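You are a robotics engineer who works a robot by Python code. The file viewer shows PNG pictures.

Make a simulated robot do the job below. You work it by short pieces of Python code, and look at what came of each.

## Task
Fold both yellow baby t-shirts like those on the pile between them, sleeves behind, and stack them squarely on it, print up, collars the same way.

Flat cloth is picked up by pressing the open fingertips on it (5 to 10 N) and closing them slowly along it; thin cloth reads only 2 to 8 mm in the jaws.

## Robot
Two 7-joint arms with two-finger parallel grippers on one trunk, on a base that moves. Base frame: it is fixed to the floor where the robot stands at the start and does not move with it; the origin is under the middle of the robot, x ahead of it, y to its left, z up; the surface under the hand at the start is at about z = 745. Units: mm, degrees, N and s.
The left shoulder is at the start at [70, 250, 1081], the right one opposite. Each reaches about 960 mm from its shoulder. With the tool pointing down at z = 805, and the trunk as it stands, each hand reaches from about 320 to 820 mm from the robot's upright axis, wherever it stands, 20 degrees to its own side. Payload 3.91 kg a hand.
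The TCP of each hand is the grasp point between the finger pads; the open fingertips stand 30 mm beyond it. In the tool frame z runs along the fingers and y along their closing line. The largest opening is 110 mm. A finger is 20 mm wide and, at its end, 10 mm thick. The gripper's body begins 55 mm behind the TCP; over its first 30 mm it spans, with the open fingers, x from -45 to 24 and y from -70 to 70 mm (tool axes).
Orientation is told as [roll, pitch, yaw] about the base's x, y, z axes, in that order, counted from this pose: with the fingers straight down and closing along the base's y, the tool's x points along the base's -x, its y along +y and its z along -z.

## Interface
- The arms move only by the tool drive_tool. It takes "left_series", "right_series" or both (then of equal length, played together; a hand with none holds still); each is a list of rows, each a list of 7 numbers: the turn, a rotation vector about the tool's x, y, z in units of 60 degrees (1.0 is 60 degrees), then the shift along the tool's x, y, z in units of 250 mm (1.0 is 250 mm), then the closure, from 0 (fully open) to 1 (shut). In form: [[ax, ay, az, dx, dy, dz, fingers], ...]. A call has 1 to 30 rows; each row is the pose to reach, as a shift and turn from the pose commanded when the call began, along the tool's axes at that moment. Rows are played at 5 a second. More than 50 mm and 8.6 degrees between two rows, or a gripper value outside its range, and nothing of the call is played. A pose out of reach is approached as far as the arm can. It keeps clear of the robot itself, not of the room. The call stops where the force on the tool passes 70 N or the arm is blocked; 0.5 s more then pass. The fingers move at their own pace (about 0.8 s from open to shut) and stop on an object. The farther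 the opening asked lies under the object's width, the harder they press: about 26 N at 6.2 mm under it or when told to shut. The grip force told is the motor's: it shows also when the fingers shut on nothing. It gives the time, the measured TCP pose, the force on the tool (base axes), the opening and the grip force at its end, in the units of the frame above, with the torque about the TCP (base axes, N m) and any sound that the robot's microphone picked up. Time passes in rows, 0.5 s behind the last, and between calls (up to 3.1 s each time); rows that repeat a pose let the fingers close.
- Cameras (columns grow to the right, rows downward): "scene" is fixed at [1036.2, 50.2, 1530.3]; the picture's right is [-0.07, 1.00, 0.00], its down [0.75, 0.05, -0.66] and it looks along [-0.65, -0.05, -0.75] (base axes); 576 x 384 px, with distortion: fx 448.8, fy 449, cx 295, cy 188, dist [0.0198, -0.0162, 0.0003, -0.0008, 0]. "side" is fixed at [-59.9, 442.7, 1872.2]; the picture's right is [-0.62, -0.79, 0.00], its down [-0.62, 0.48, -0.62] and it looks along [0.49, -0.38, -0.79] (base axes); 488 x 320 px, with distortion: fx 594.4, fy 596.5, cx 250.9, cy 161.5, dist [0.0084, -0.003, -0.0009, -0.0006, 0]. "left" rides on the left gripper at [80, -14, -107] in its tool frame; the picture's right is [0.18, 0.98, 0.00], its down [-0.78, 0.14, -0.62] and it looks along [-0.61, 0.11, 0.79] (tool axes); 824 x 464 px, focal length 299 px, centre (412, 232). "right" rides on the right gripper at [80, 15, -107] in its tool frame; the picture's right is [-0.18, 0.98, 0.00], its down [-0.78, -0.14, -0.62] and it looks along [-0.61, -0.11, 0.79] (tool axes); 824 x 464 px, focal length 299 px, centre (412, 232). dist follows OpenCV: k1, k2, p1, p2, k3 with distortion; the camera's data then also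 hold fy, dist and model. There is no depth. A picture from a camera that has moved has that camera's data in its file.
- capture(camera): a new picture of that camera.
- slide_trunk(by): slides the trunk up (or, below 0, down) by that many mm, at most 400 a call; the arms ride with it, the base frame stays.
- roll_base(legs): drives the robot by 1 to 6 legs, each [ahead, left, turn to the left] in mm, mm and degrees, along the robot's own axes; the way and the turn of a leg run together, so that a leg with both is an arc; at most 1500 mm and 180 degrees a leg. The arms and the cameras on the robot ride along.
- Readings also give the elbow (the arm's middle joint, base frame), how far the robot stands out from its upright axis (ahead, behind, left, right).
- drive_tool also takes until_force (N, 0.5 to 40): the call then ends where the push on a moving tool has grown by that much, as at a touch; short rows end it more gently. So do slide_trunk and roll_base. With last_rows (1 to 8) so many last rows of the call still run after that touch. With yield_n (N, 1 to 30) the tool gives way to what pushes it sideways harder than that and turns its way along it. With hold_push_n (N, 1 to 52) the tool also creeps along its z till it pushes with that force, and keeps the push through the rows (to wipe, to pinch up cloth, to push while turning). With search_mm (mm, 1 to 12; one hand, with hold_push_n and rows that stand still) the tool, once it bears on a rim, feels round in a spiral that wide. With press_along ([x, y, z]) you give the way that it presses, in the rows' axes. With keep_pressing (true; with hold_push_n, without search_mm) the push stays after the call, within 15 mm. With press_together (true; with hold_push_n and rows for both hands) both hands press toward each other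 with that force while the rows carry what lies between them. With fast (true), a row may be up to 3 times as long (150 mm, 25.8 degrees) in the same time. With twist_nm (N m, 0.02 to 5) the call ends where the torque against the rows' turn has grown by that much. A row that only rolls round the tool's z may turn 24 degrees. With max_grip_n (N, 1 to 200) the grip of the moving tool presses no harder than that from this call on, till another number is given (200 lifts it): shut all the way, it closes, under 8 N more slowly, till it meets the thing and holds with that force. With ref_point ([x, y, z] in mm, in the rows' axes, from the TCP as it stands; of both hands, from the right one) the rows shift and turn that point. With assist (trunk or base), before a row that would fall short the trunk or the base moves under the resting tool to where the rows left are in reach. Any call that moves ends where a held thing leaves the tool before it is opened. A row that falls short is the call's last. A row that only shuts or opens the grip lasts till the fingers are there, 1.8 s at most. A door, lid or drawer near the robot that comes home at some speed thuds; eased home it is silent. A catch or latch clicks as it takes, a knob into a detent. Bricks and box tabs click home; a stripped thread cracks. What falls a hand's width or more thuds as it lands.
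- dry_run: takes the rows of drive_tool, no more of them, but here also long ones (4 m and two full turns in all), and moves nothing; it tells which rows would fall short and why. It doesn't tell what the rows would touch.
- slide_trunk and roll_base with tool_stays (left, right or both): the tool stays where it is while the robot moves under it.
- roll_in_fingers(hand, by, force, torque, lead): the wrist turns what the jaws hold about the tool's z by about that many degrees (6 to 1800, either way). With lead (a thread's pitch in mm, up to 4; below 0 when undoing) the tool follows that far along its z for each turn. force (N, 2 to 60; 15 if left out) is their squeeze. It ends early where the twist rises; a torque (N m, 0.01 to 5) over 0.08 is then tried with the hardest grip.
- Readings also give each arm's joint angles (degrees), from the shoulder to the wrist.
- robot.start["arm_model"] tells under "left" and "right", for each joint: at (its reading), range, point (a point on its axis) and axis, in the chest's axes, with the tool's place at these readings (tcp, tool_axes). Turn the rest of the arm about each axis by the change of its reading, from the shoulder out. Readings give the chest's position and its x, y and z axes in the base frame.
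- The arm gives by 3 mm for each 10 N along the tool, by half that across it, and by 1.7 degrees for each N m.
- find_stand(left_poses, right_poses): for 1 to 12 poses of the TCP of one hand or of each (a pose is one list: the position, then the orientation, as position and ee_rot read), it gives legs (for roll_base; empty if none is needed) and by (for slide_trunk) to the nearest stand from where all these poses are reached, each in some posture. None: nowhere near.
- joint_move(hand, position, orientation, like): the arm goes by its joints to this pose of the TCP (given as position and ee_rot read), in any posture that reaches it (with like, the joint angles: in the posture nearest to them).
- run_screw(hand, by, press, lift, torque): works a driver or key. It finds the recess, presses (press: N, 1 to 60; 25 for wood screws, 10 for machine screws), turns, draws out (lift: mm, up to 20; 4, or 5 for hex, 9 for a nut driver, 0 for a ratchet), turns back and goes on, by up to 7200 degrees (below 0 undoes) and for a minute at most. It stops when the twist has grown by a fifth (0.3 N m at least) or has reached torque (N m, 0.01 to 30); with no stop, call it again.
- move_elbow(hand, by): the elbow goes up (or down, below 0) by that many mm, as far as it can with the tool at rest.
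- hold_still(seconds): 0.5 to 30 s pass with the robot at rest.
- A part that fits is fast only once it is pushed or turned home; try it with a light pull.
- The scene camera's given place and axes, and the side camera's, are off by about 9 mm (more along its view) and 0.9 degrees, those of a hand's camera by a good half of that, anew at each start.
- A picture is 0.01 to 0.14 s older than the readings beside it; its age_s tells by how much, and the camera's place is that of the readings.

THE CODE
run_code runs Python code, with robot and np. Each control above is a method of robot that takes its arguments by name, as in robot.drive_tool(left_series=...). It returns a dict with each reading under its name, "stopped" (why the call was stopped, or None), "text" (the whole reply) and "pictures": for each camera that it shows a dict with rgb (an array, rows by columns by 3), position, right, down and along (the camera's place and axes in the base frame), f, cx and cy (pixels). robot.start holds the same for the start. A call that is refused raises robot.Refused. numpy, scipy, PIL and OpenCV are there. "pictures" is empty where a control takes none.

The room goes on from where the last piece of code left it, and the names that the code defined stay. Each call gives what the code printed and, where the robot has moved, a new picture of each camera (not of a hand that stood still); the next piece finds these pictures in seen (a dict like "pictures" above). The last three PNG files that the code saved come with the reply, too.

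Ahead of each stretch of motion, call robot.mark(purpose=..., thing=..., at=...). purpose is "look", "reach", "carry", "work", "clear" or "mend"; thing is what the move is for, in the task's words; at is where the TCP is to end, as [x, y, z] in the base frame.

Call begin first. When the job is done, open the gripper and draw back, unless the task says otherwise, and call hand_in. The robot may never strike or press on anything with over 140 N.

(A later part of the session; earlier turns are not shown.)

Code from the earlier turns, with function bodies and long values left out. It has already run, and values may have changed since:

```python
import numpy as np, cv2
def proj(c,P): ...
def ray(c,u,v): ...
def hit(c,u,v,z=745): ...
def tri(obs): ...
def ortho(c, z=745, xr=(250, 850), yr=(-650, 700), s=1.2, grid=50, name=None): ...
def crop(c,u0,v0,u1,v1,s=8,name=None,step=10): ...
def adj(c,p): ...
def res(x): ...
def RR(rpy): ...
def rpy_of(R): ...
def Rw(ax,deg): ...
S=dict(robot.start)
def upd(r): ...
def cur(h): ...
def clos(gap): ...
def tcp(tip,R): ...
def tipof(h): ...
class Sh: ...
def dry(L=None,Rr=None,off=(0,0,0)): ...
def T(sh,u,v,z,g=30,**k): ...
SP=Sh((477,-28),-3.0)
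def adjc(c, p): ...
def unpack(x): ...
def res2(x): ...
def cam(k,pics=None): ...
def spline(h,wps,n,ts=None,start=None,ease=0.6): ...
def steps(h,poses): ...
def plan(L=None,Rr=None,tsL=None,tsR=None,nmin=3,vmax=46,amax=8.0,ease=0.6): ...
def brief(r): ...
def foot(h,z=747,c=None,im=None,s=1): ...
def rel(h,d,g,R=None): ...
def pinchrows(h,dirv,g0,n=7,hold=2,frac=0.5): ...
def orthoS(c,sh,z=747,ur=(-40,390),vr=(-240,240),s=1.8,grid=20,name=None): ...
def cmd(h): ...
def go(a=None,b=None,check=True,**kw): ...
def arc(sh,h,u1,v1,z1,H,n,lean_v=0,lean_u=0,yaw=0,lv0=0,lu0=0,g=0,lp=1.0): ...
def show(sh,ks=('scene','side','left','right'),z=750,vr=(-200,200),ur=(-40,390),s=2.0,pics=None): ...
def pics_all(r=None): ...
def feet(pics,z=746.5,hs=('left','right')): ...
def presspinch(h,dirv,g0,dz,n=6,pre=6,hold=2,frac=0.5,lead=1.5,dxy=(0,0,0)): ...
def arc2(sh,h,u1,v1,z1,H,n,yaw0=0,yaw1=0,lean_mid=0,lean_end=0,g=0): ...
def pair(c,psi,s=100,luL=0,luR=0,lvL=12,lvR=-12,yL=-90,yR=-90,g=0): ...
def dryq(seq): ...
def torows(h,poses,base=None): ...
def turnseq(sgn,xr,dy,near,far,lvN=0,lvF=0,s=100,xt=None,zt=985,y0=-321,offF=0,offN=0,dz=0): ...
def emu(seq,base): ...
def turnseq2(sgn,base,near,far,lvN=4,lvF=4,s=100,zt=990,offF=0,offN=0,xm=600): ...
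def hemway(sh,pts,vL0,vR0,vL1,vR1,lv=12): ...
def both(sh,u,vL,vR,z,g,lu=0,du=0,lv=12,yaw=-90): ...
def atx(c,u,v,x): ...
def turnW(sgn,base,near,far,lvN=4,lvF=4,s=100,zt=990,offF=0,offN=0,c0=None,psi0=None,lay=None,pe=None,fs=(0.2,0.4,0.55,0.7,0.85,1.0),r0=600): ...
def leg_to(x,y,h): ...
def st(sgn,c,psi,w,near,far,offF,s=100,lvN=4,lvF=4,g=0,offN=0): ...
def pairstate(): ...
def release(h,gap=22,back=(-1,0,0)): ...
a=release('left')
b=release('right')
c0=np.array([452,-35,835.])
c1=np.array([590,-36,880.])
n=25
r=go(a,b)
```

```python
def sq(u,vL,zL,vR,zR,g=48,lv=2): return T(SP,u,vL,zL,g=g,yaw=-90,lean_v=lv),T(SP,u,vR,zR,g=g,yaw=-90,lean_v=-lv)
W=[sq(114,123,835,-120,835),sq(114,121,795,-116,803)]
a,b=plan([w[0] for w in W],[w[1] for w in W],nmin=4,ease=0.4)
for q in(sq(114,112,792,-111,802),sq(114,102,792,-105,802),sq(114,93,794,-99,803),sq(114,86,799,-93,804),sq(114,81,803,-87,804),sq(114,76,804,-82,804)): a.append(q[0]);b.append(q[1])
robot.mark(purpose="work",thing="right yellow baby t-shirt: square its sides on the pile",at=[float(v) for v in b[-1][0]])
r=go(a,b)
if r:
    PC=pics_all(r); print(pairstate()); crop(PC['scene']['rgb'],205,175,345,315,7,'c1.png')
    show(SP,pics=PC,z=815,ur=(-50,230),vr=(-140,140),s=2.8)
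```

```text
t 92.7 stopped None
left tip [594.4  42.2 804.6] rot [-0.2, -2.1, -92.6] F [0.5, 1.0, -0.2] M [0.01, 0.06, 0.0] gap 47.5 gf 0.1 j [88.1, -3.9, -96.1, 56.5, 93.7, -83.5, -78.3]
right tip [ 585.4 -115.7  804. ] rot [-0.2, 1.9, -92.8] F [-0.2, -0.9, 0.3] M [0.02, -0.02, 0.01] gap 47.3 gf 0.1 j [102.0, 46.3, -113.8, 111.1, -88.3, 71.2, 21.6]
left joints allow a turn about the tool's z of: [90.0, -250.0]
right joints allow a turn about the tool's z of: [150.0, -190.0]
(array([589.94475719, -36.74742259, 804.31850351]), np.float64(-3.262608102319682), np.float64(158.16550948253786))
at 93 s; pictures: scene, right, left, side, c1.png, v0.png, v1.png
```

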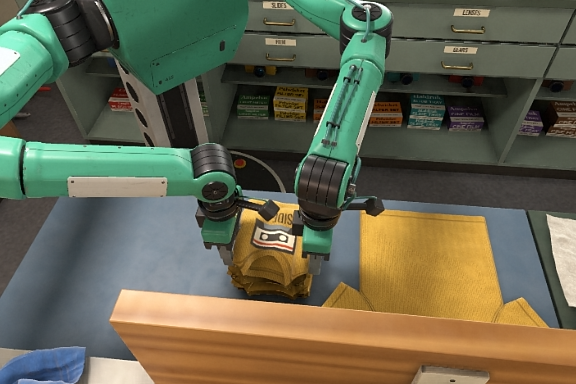

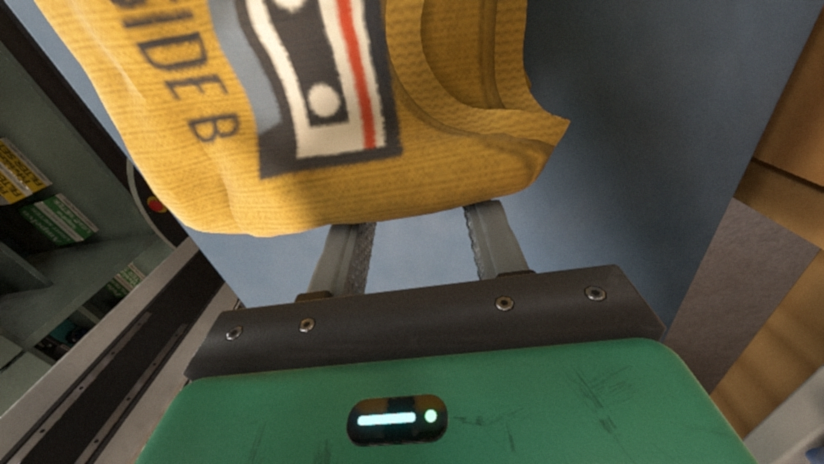

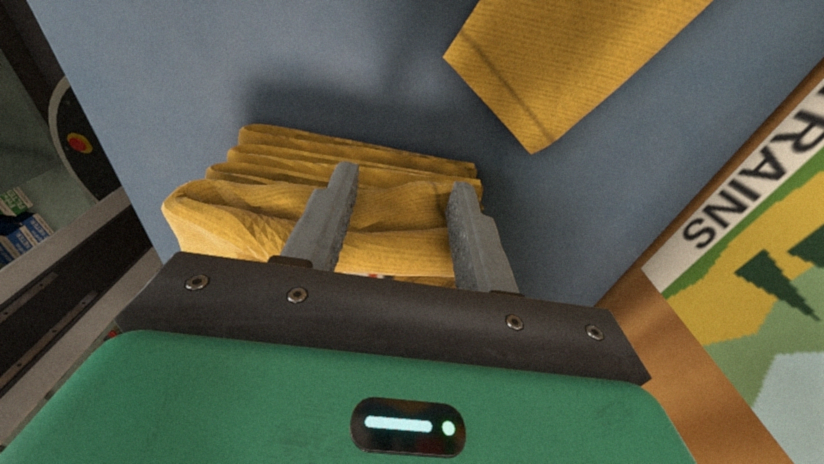

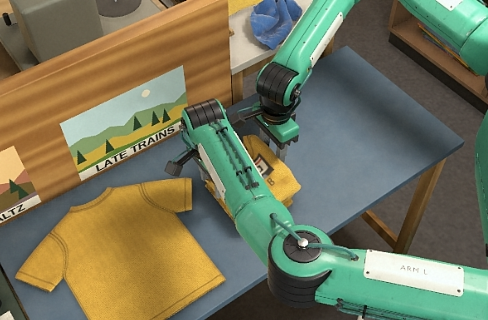

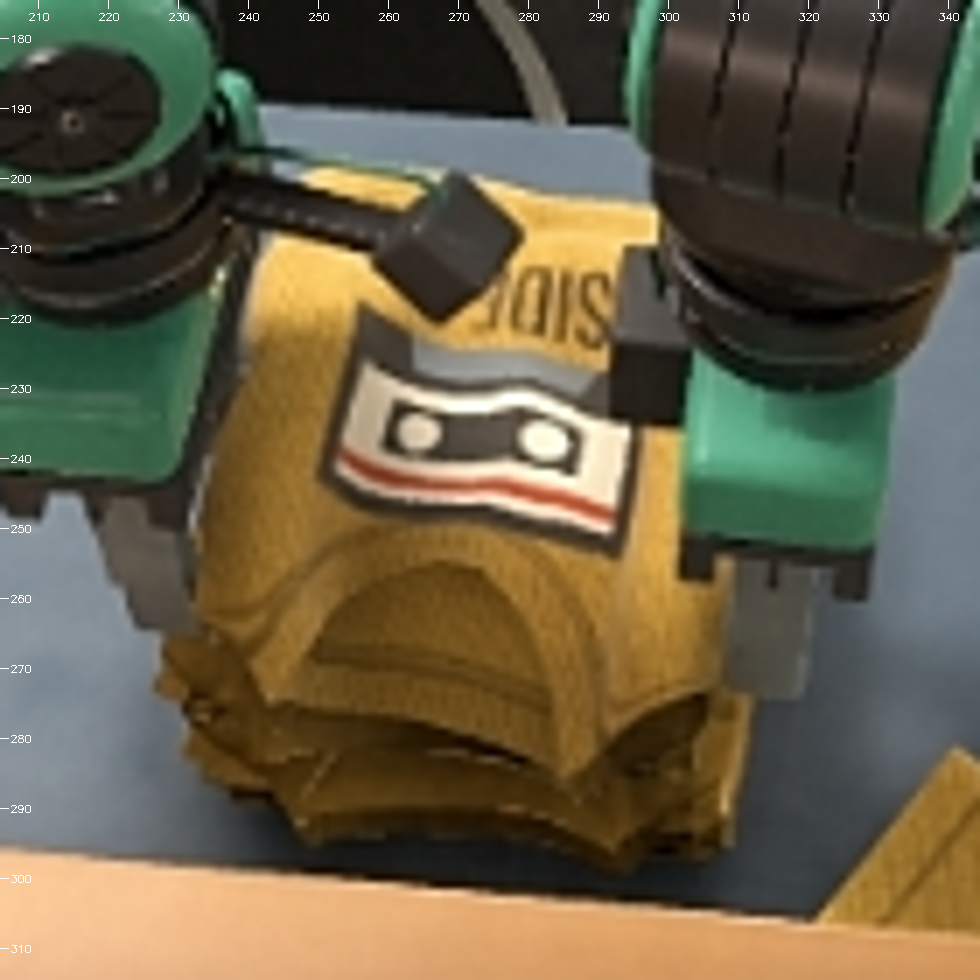

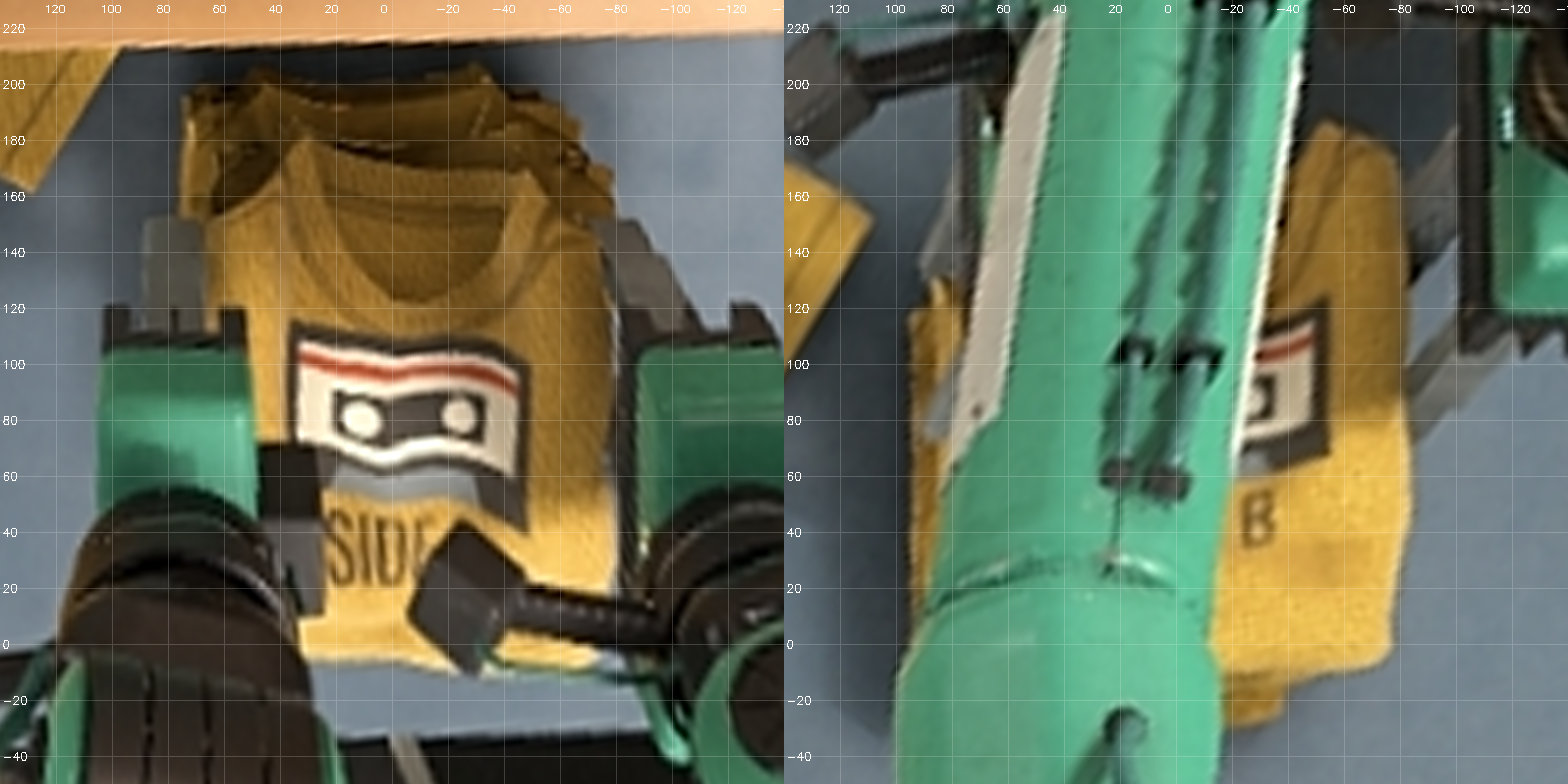

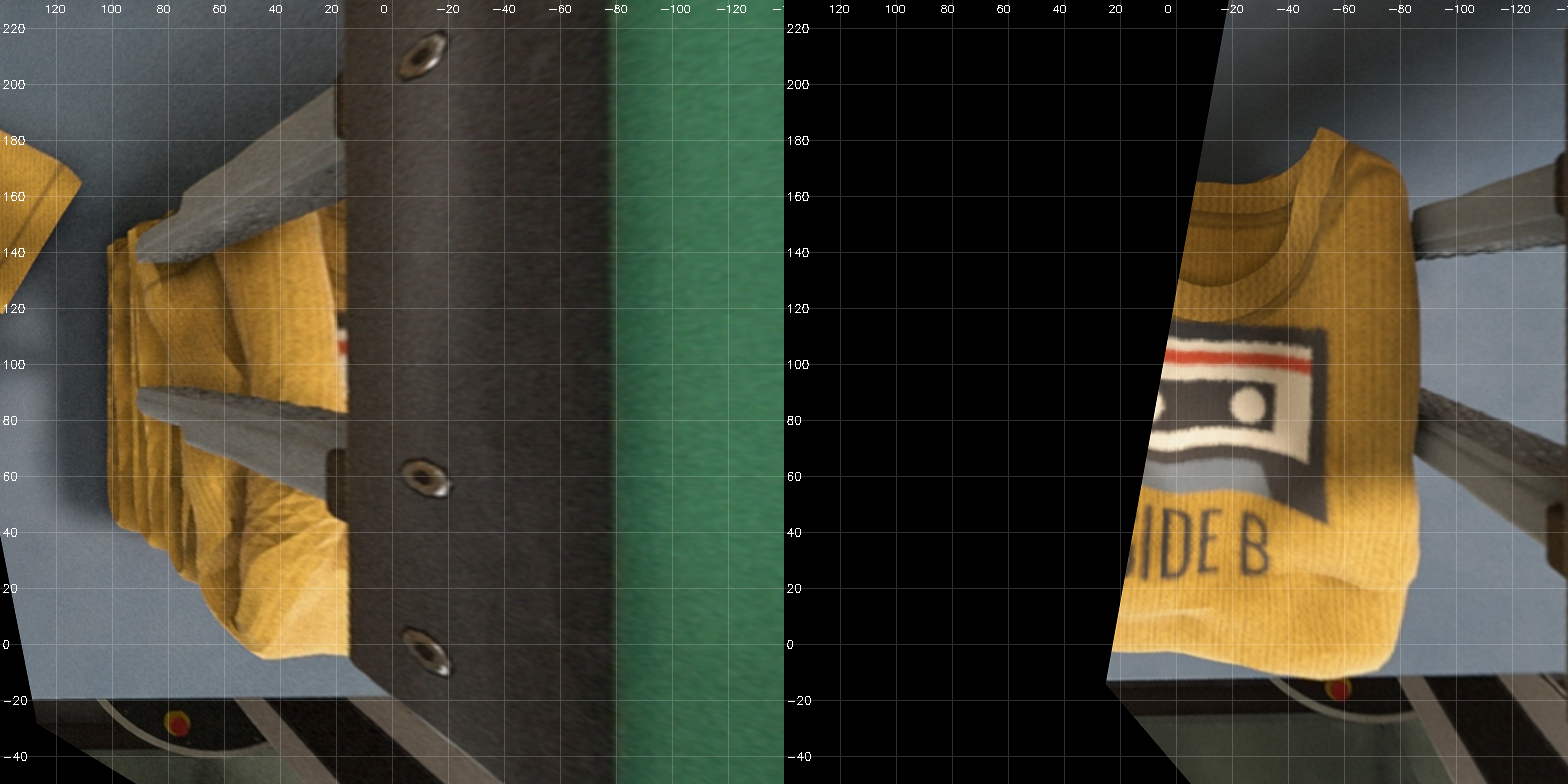

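```python
W=[sq(114,90,806,-96,806),sq(112,108,830,-112,830),sq(108,118,875,-122,875)]
a,b=plan([w[0] for w in W],[w[1] for w in W],nmin=5,ease=0.5)
robot.mark(purpose="clear",thing="right yellow baby t-shirt on the pile",at=[float(v) for v in b[-1][0]])
r=go(a,b)
if r:
    PC=pics_all(r); crop(PC['scene']['rgb'],205,175,345,315,7,'c1.png')
    show(SP,pics=PC,z=818,ur=(-50,230),vr=(-140,140),s=2.8)
```

```text
t 94.2 stopped None
left tip [590.4  83.9 874.3] rot [0.2, -2.1, -93.2] F [0.4, -0.2, -0.2] M [0.02, 0.05, 0.0] gap 47.5 gf 0.1 j [93.1, -1.2, -93.2, 54.9, 96.3, -88.4, -83.1]
right tip [ 578.9 -155.3  875.4] rot [0.2, 2.0, -93.3] F [0.0, -0.2, -0.2] M [0.02, 0.0, 0.01] gap 47.3 gf 0.1 j [109.8, 52.6, -111.5, 118.1, -83.2, 77.8, 21.9]
left joints allow a turn about the tool's z of: [80.0, -260.0]
right joints allow a turn about the tool's z of: [150.0, -190.0]
at 94 s; pictures: scene, right, left, side, c1.png, v0.png, v1.png
```

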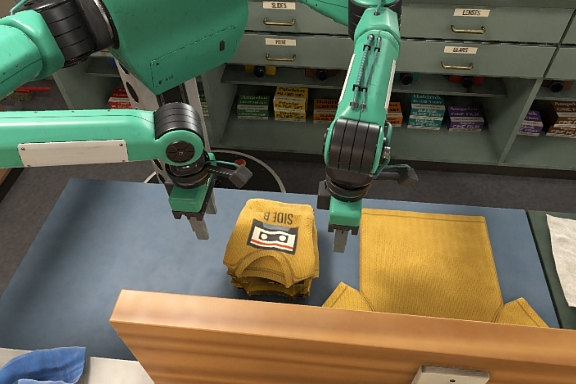

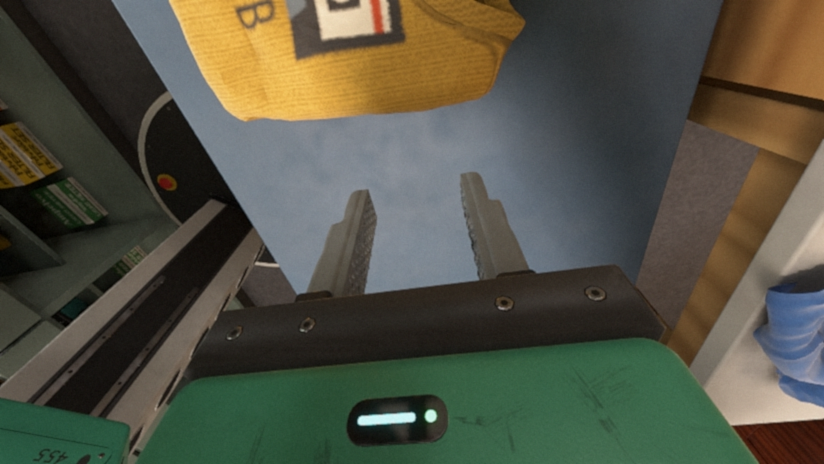

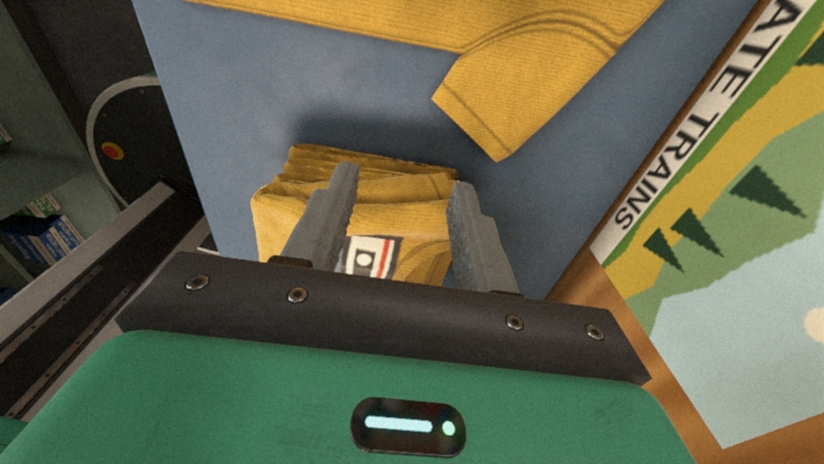

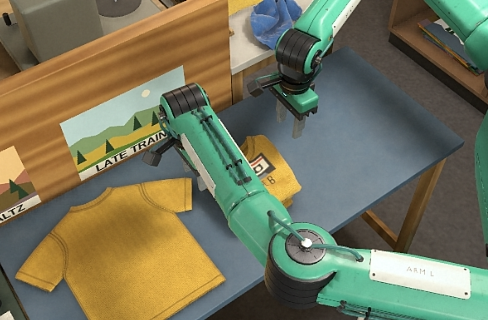

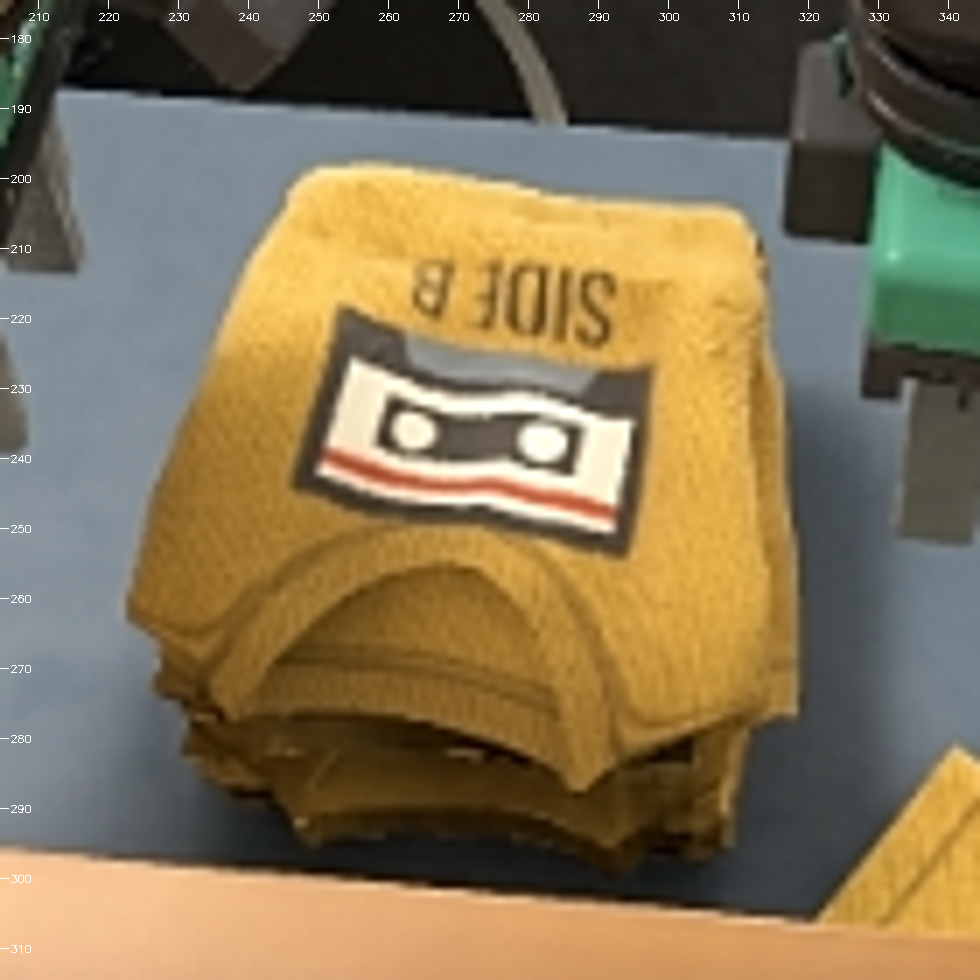

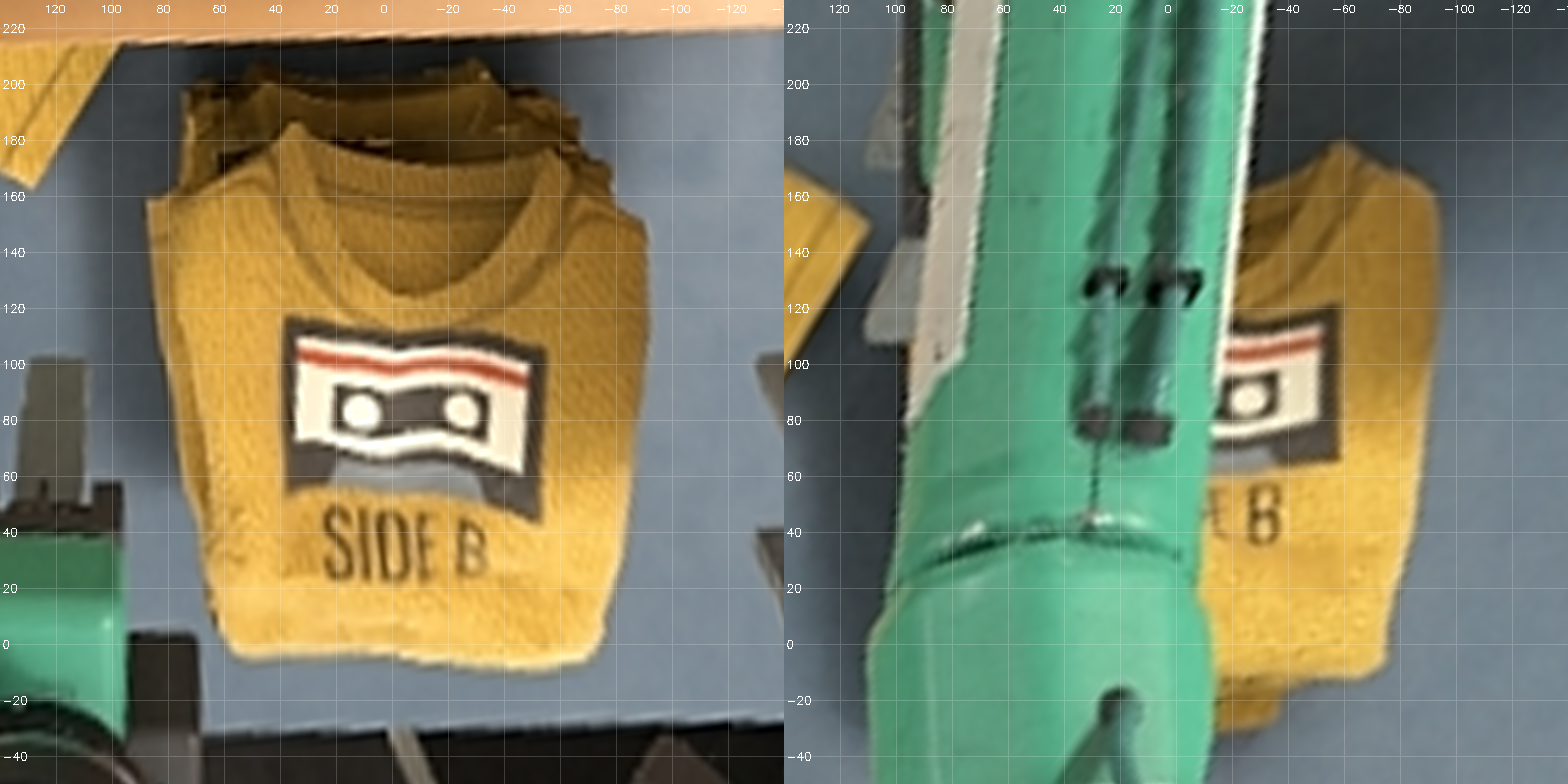

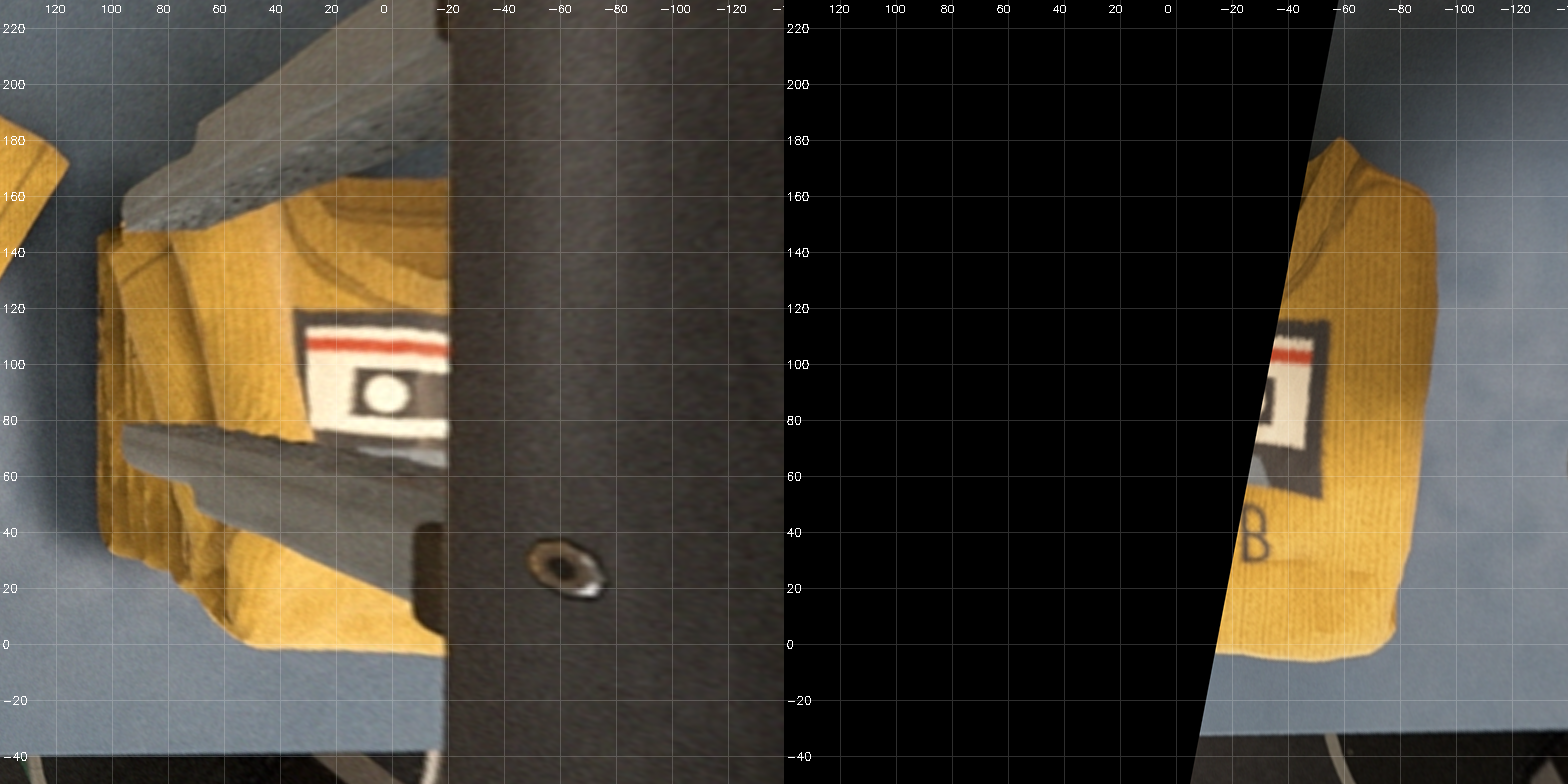

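```python
W=[sq(115,114,835,-116,838,g=46),sq(117,106,798,-106,805,g=46)]
a,b=plan([w[0] for w in W],[w[1] for w in W],nmin=4,ease=0.4)
for q in(sq(117,96,796,-96,804,g=46),sq(117,87,799,-86,804,g=46),sq(117,79,802,-77,804,g=46),sq(117,72,803,-69,804.5,g=46),sq(117,67,803,-63,805,g=46),sq(117,65,803,-61,805,g=46),sq(117,68,812,-64,814,g=46),sq(117,82,826,-80,828,g=46),sq(115,100,848,-102,848,g=46),sq(112,114,870,-118,870,g=46),sq(110,120,882,-124,882,g=46)): a.append(q[0]);b.append(q[1])
robot.mark(purpose="work",thing="right yellow baby t-shirt: square its sides on the pile",at=[float(v) for v in b[9][0]])
r=go(a,b)
if r:
    PC=pics_all(r); crop(PC['scene']['rgb'],205,175,345,315,7,'c1.png')
    show(SP,pics=PC,z=818,ur=(-50,230),vr=(-140,140),s=2.8)
```

```text
t 97.6 stopped None
left tip [593.3  86.9 882.3] rot [0.0, -2.2, -93.2] F [0.3, -0.2, -0.5] M [0.01, 0.05, 0.0] gap 44.5 gf 0.1 j [93.7, -1.9, -93.1, 53.1, 96.8, -89.2, -84.2]
right tip [ 580.1 -157.5  881.2] rot [-0.1, 2.0, -92.7] F [-0.1, 0.2, -0.4] M [-0.02, -0.02, 0.01] gap 44.3 gf 0.0 j [110.2, 53.1, -111.0, 118.0, -82.3, 78.5, 20.7]
left joints allow a turn about the tool's z of: [80.0, -260.0]
right joints allow a turn about the tool's z of: [150.0, -190.0]
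at 98 s; pictures: scene, right, left, side, c1.png, v0.png, v1.png
```

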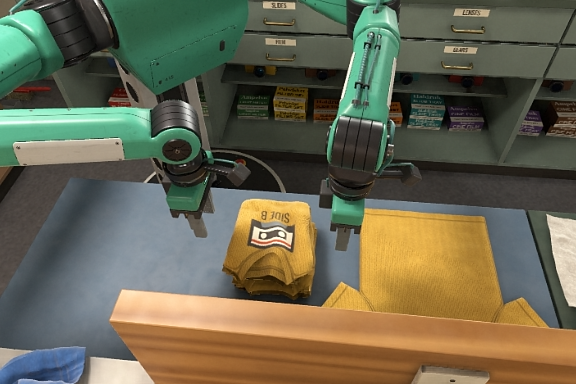

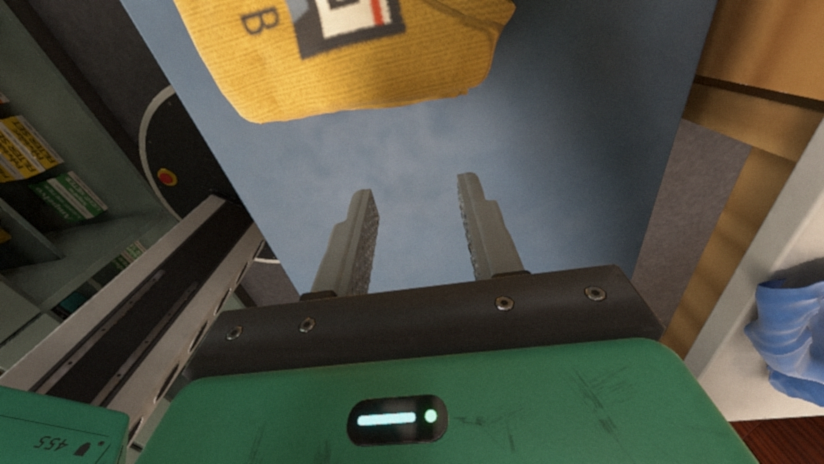

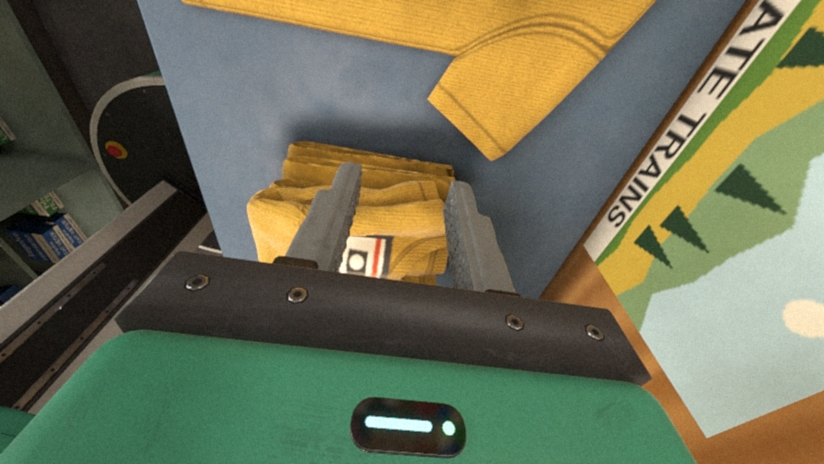

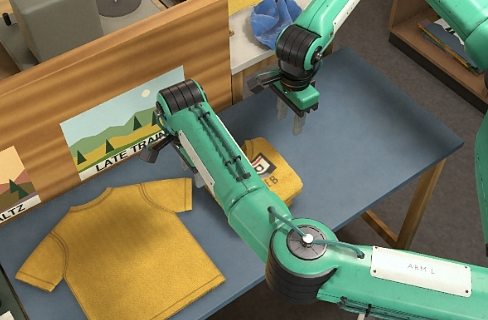

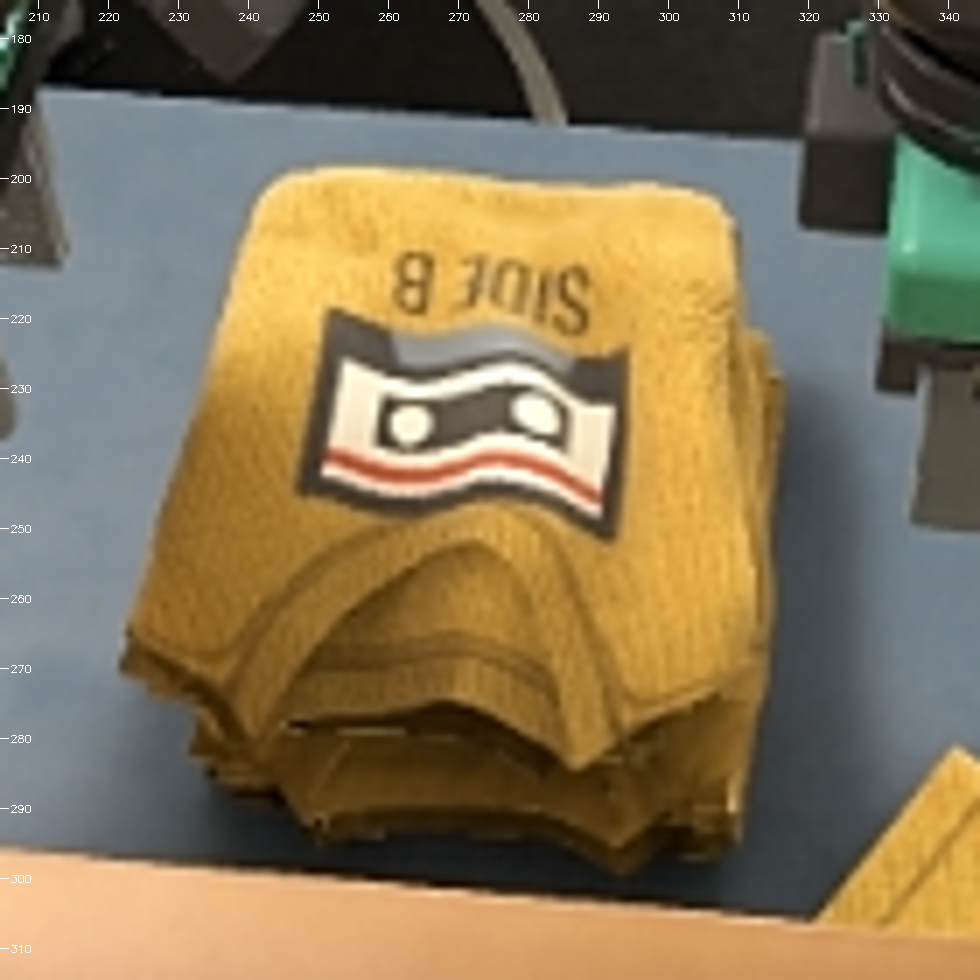

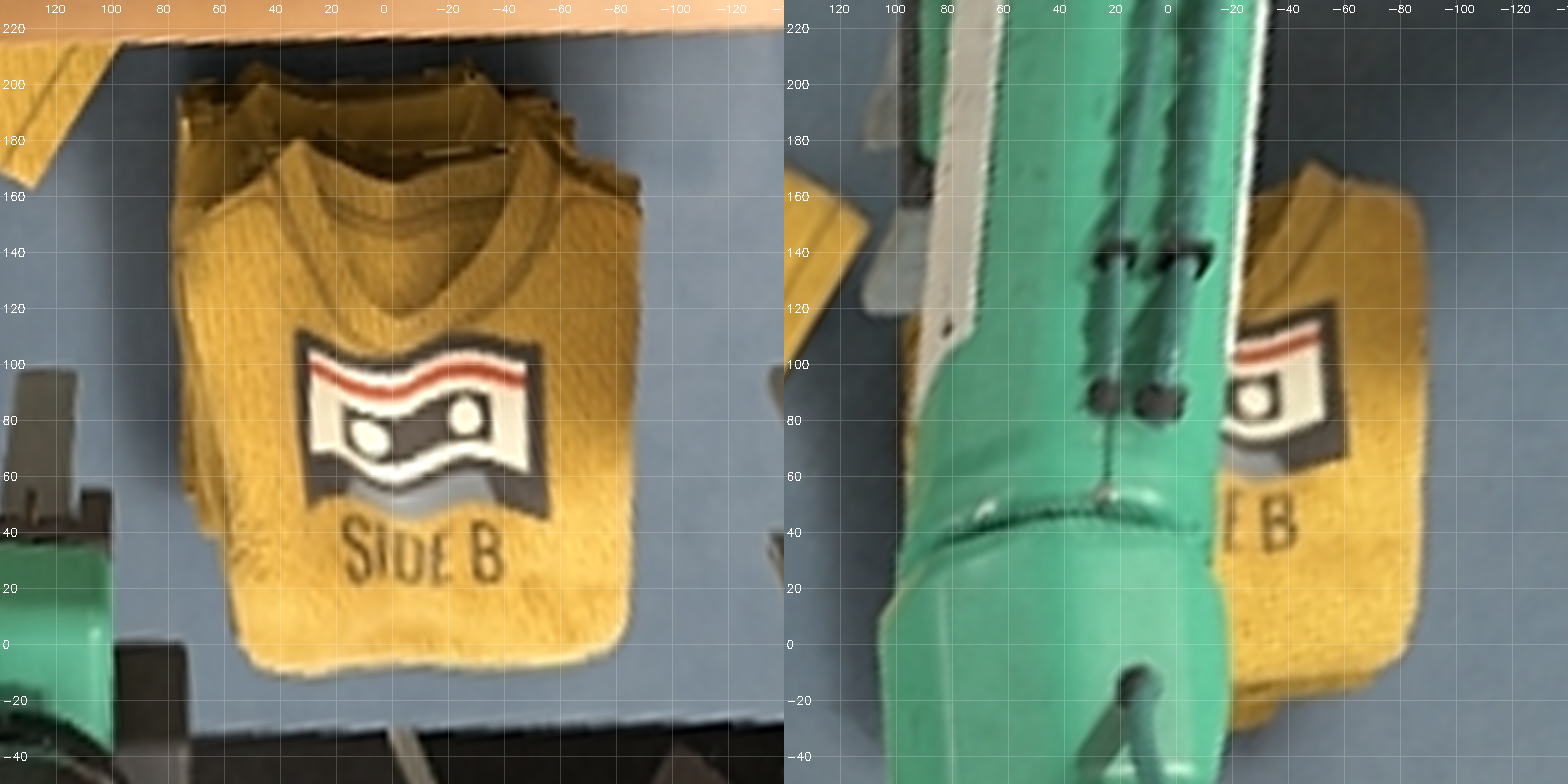

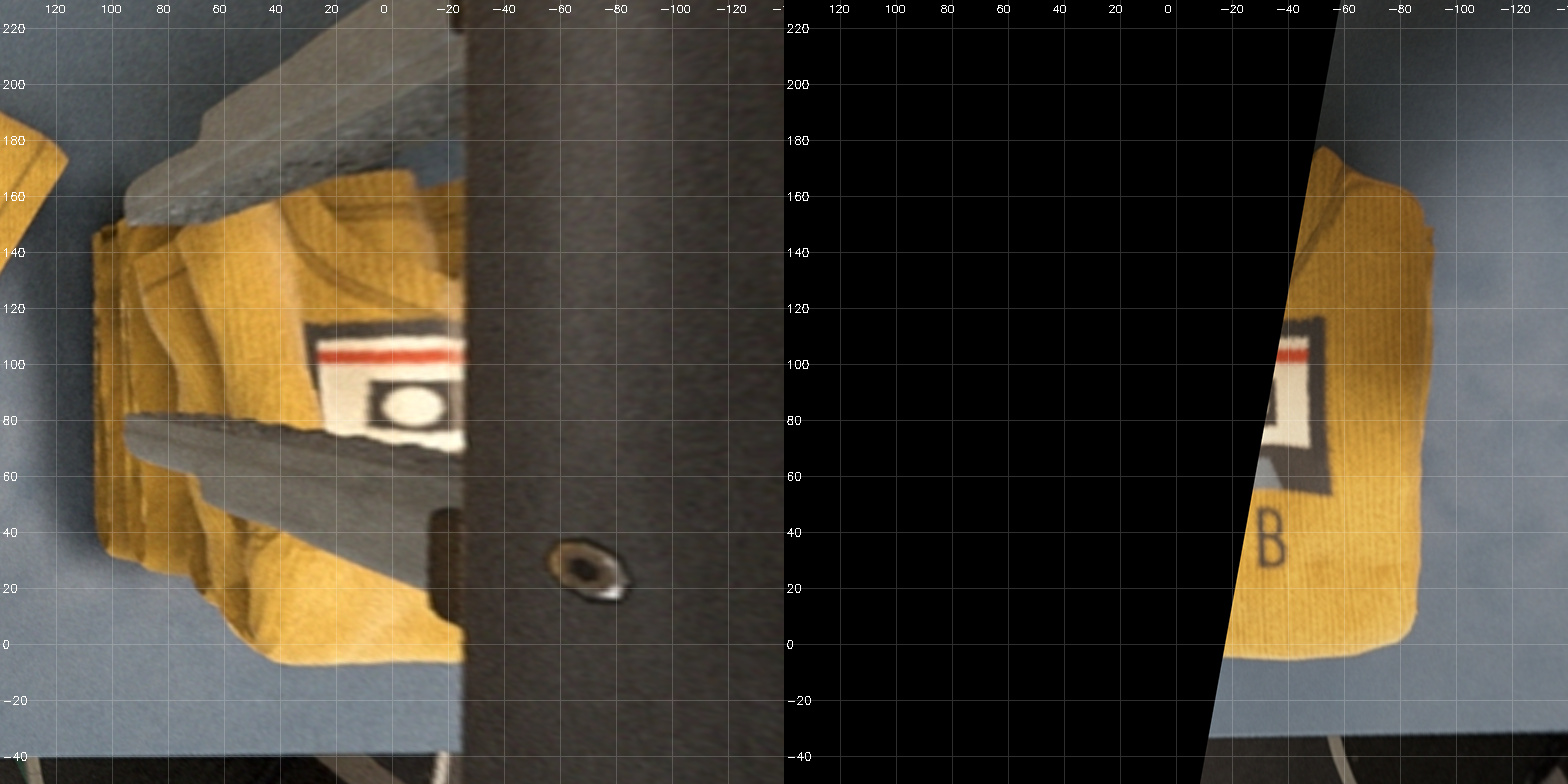

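```python
def two(uL,vL,zL,uR,vR,zR,g=46,lv=10): return T(SP,uL,vL,zL,g=g,yaw=-90,lean_v=lv),T(SP,uR,vR,zR,g=g,yaw=-90,lean_v=-lv*0.6)
W=[two(104,30,872,70,-140,860),two(100,-20,850,45,-142,825),two(100,-24,824,42,-138,806)]
a,b=plan([w[0] for w in W],[w[1] for w in W],nmin=7,ease=0.5)
for q in(two(100,-12,821,42,-126,805),two(100,2,820,42,-113,805),two(100,16,820,42,-100,805),two(100,30,820,42,-88,805),two(100,42,821,42,-78,805),two(100,52,826,42,-73,805),two(100,68,845,42,-84,810),two(98,90,870,46,-100,835),two(95,110,895,52,-112,865),two(92,120,910,58,-118,895),two(90,124,915,60,-120,910)): a.append(q[0]);b.append(q[1])
robot.mark(purpose="work",thing="right yellow baby t-shirt: smooth it on the pile",at=[float(v) for v in a[11][0]])
r=go(a,b)
if r:
    PC=pics_all(r); crop(PC['scene']['rgb'],205,175,345,315,7,'c1.png')
    show(SP,pics=PC,z=818,ur=(-50,230),vr=(-140,140),s=2.8)
```

```text
t 101.7 stopped None
left tip [573.7  90.8 914.7] rot [0.1, -10.0, -92.7] F [0.1, -0.1, -0.4] M [0.01, 0.02, -0.01] gap 44.5 gf 0.1 j [93.9, 2.0, -88.2, 54.7, 101.9, -92.8, -85.3]
right tip [ 531.  -151.   910.6] rot [-0.1, 6.0, -93.2] F [0.2, 0.0, -0.3] M [0.0, 0.02, 0.01] gap 44.3 gf 0.2 j [112.2, 52.2, -107.4, 124.6, -81.8, 77.5, 29.2]
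left joints allow a turn about the tool's z of: [80.0, -260.0]
right joints allow a turn about the tool's z of: [140.0, -200.0]
at 102 s; pictures: scene, right, left, side, c1.png, v0.png, v1.png
```

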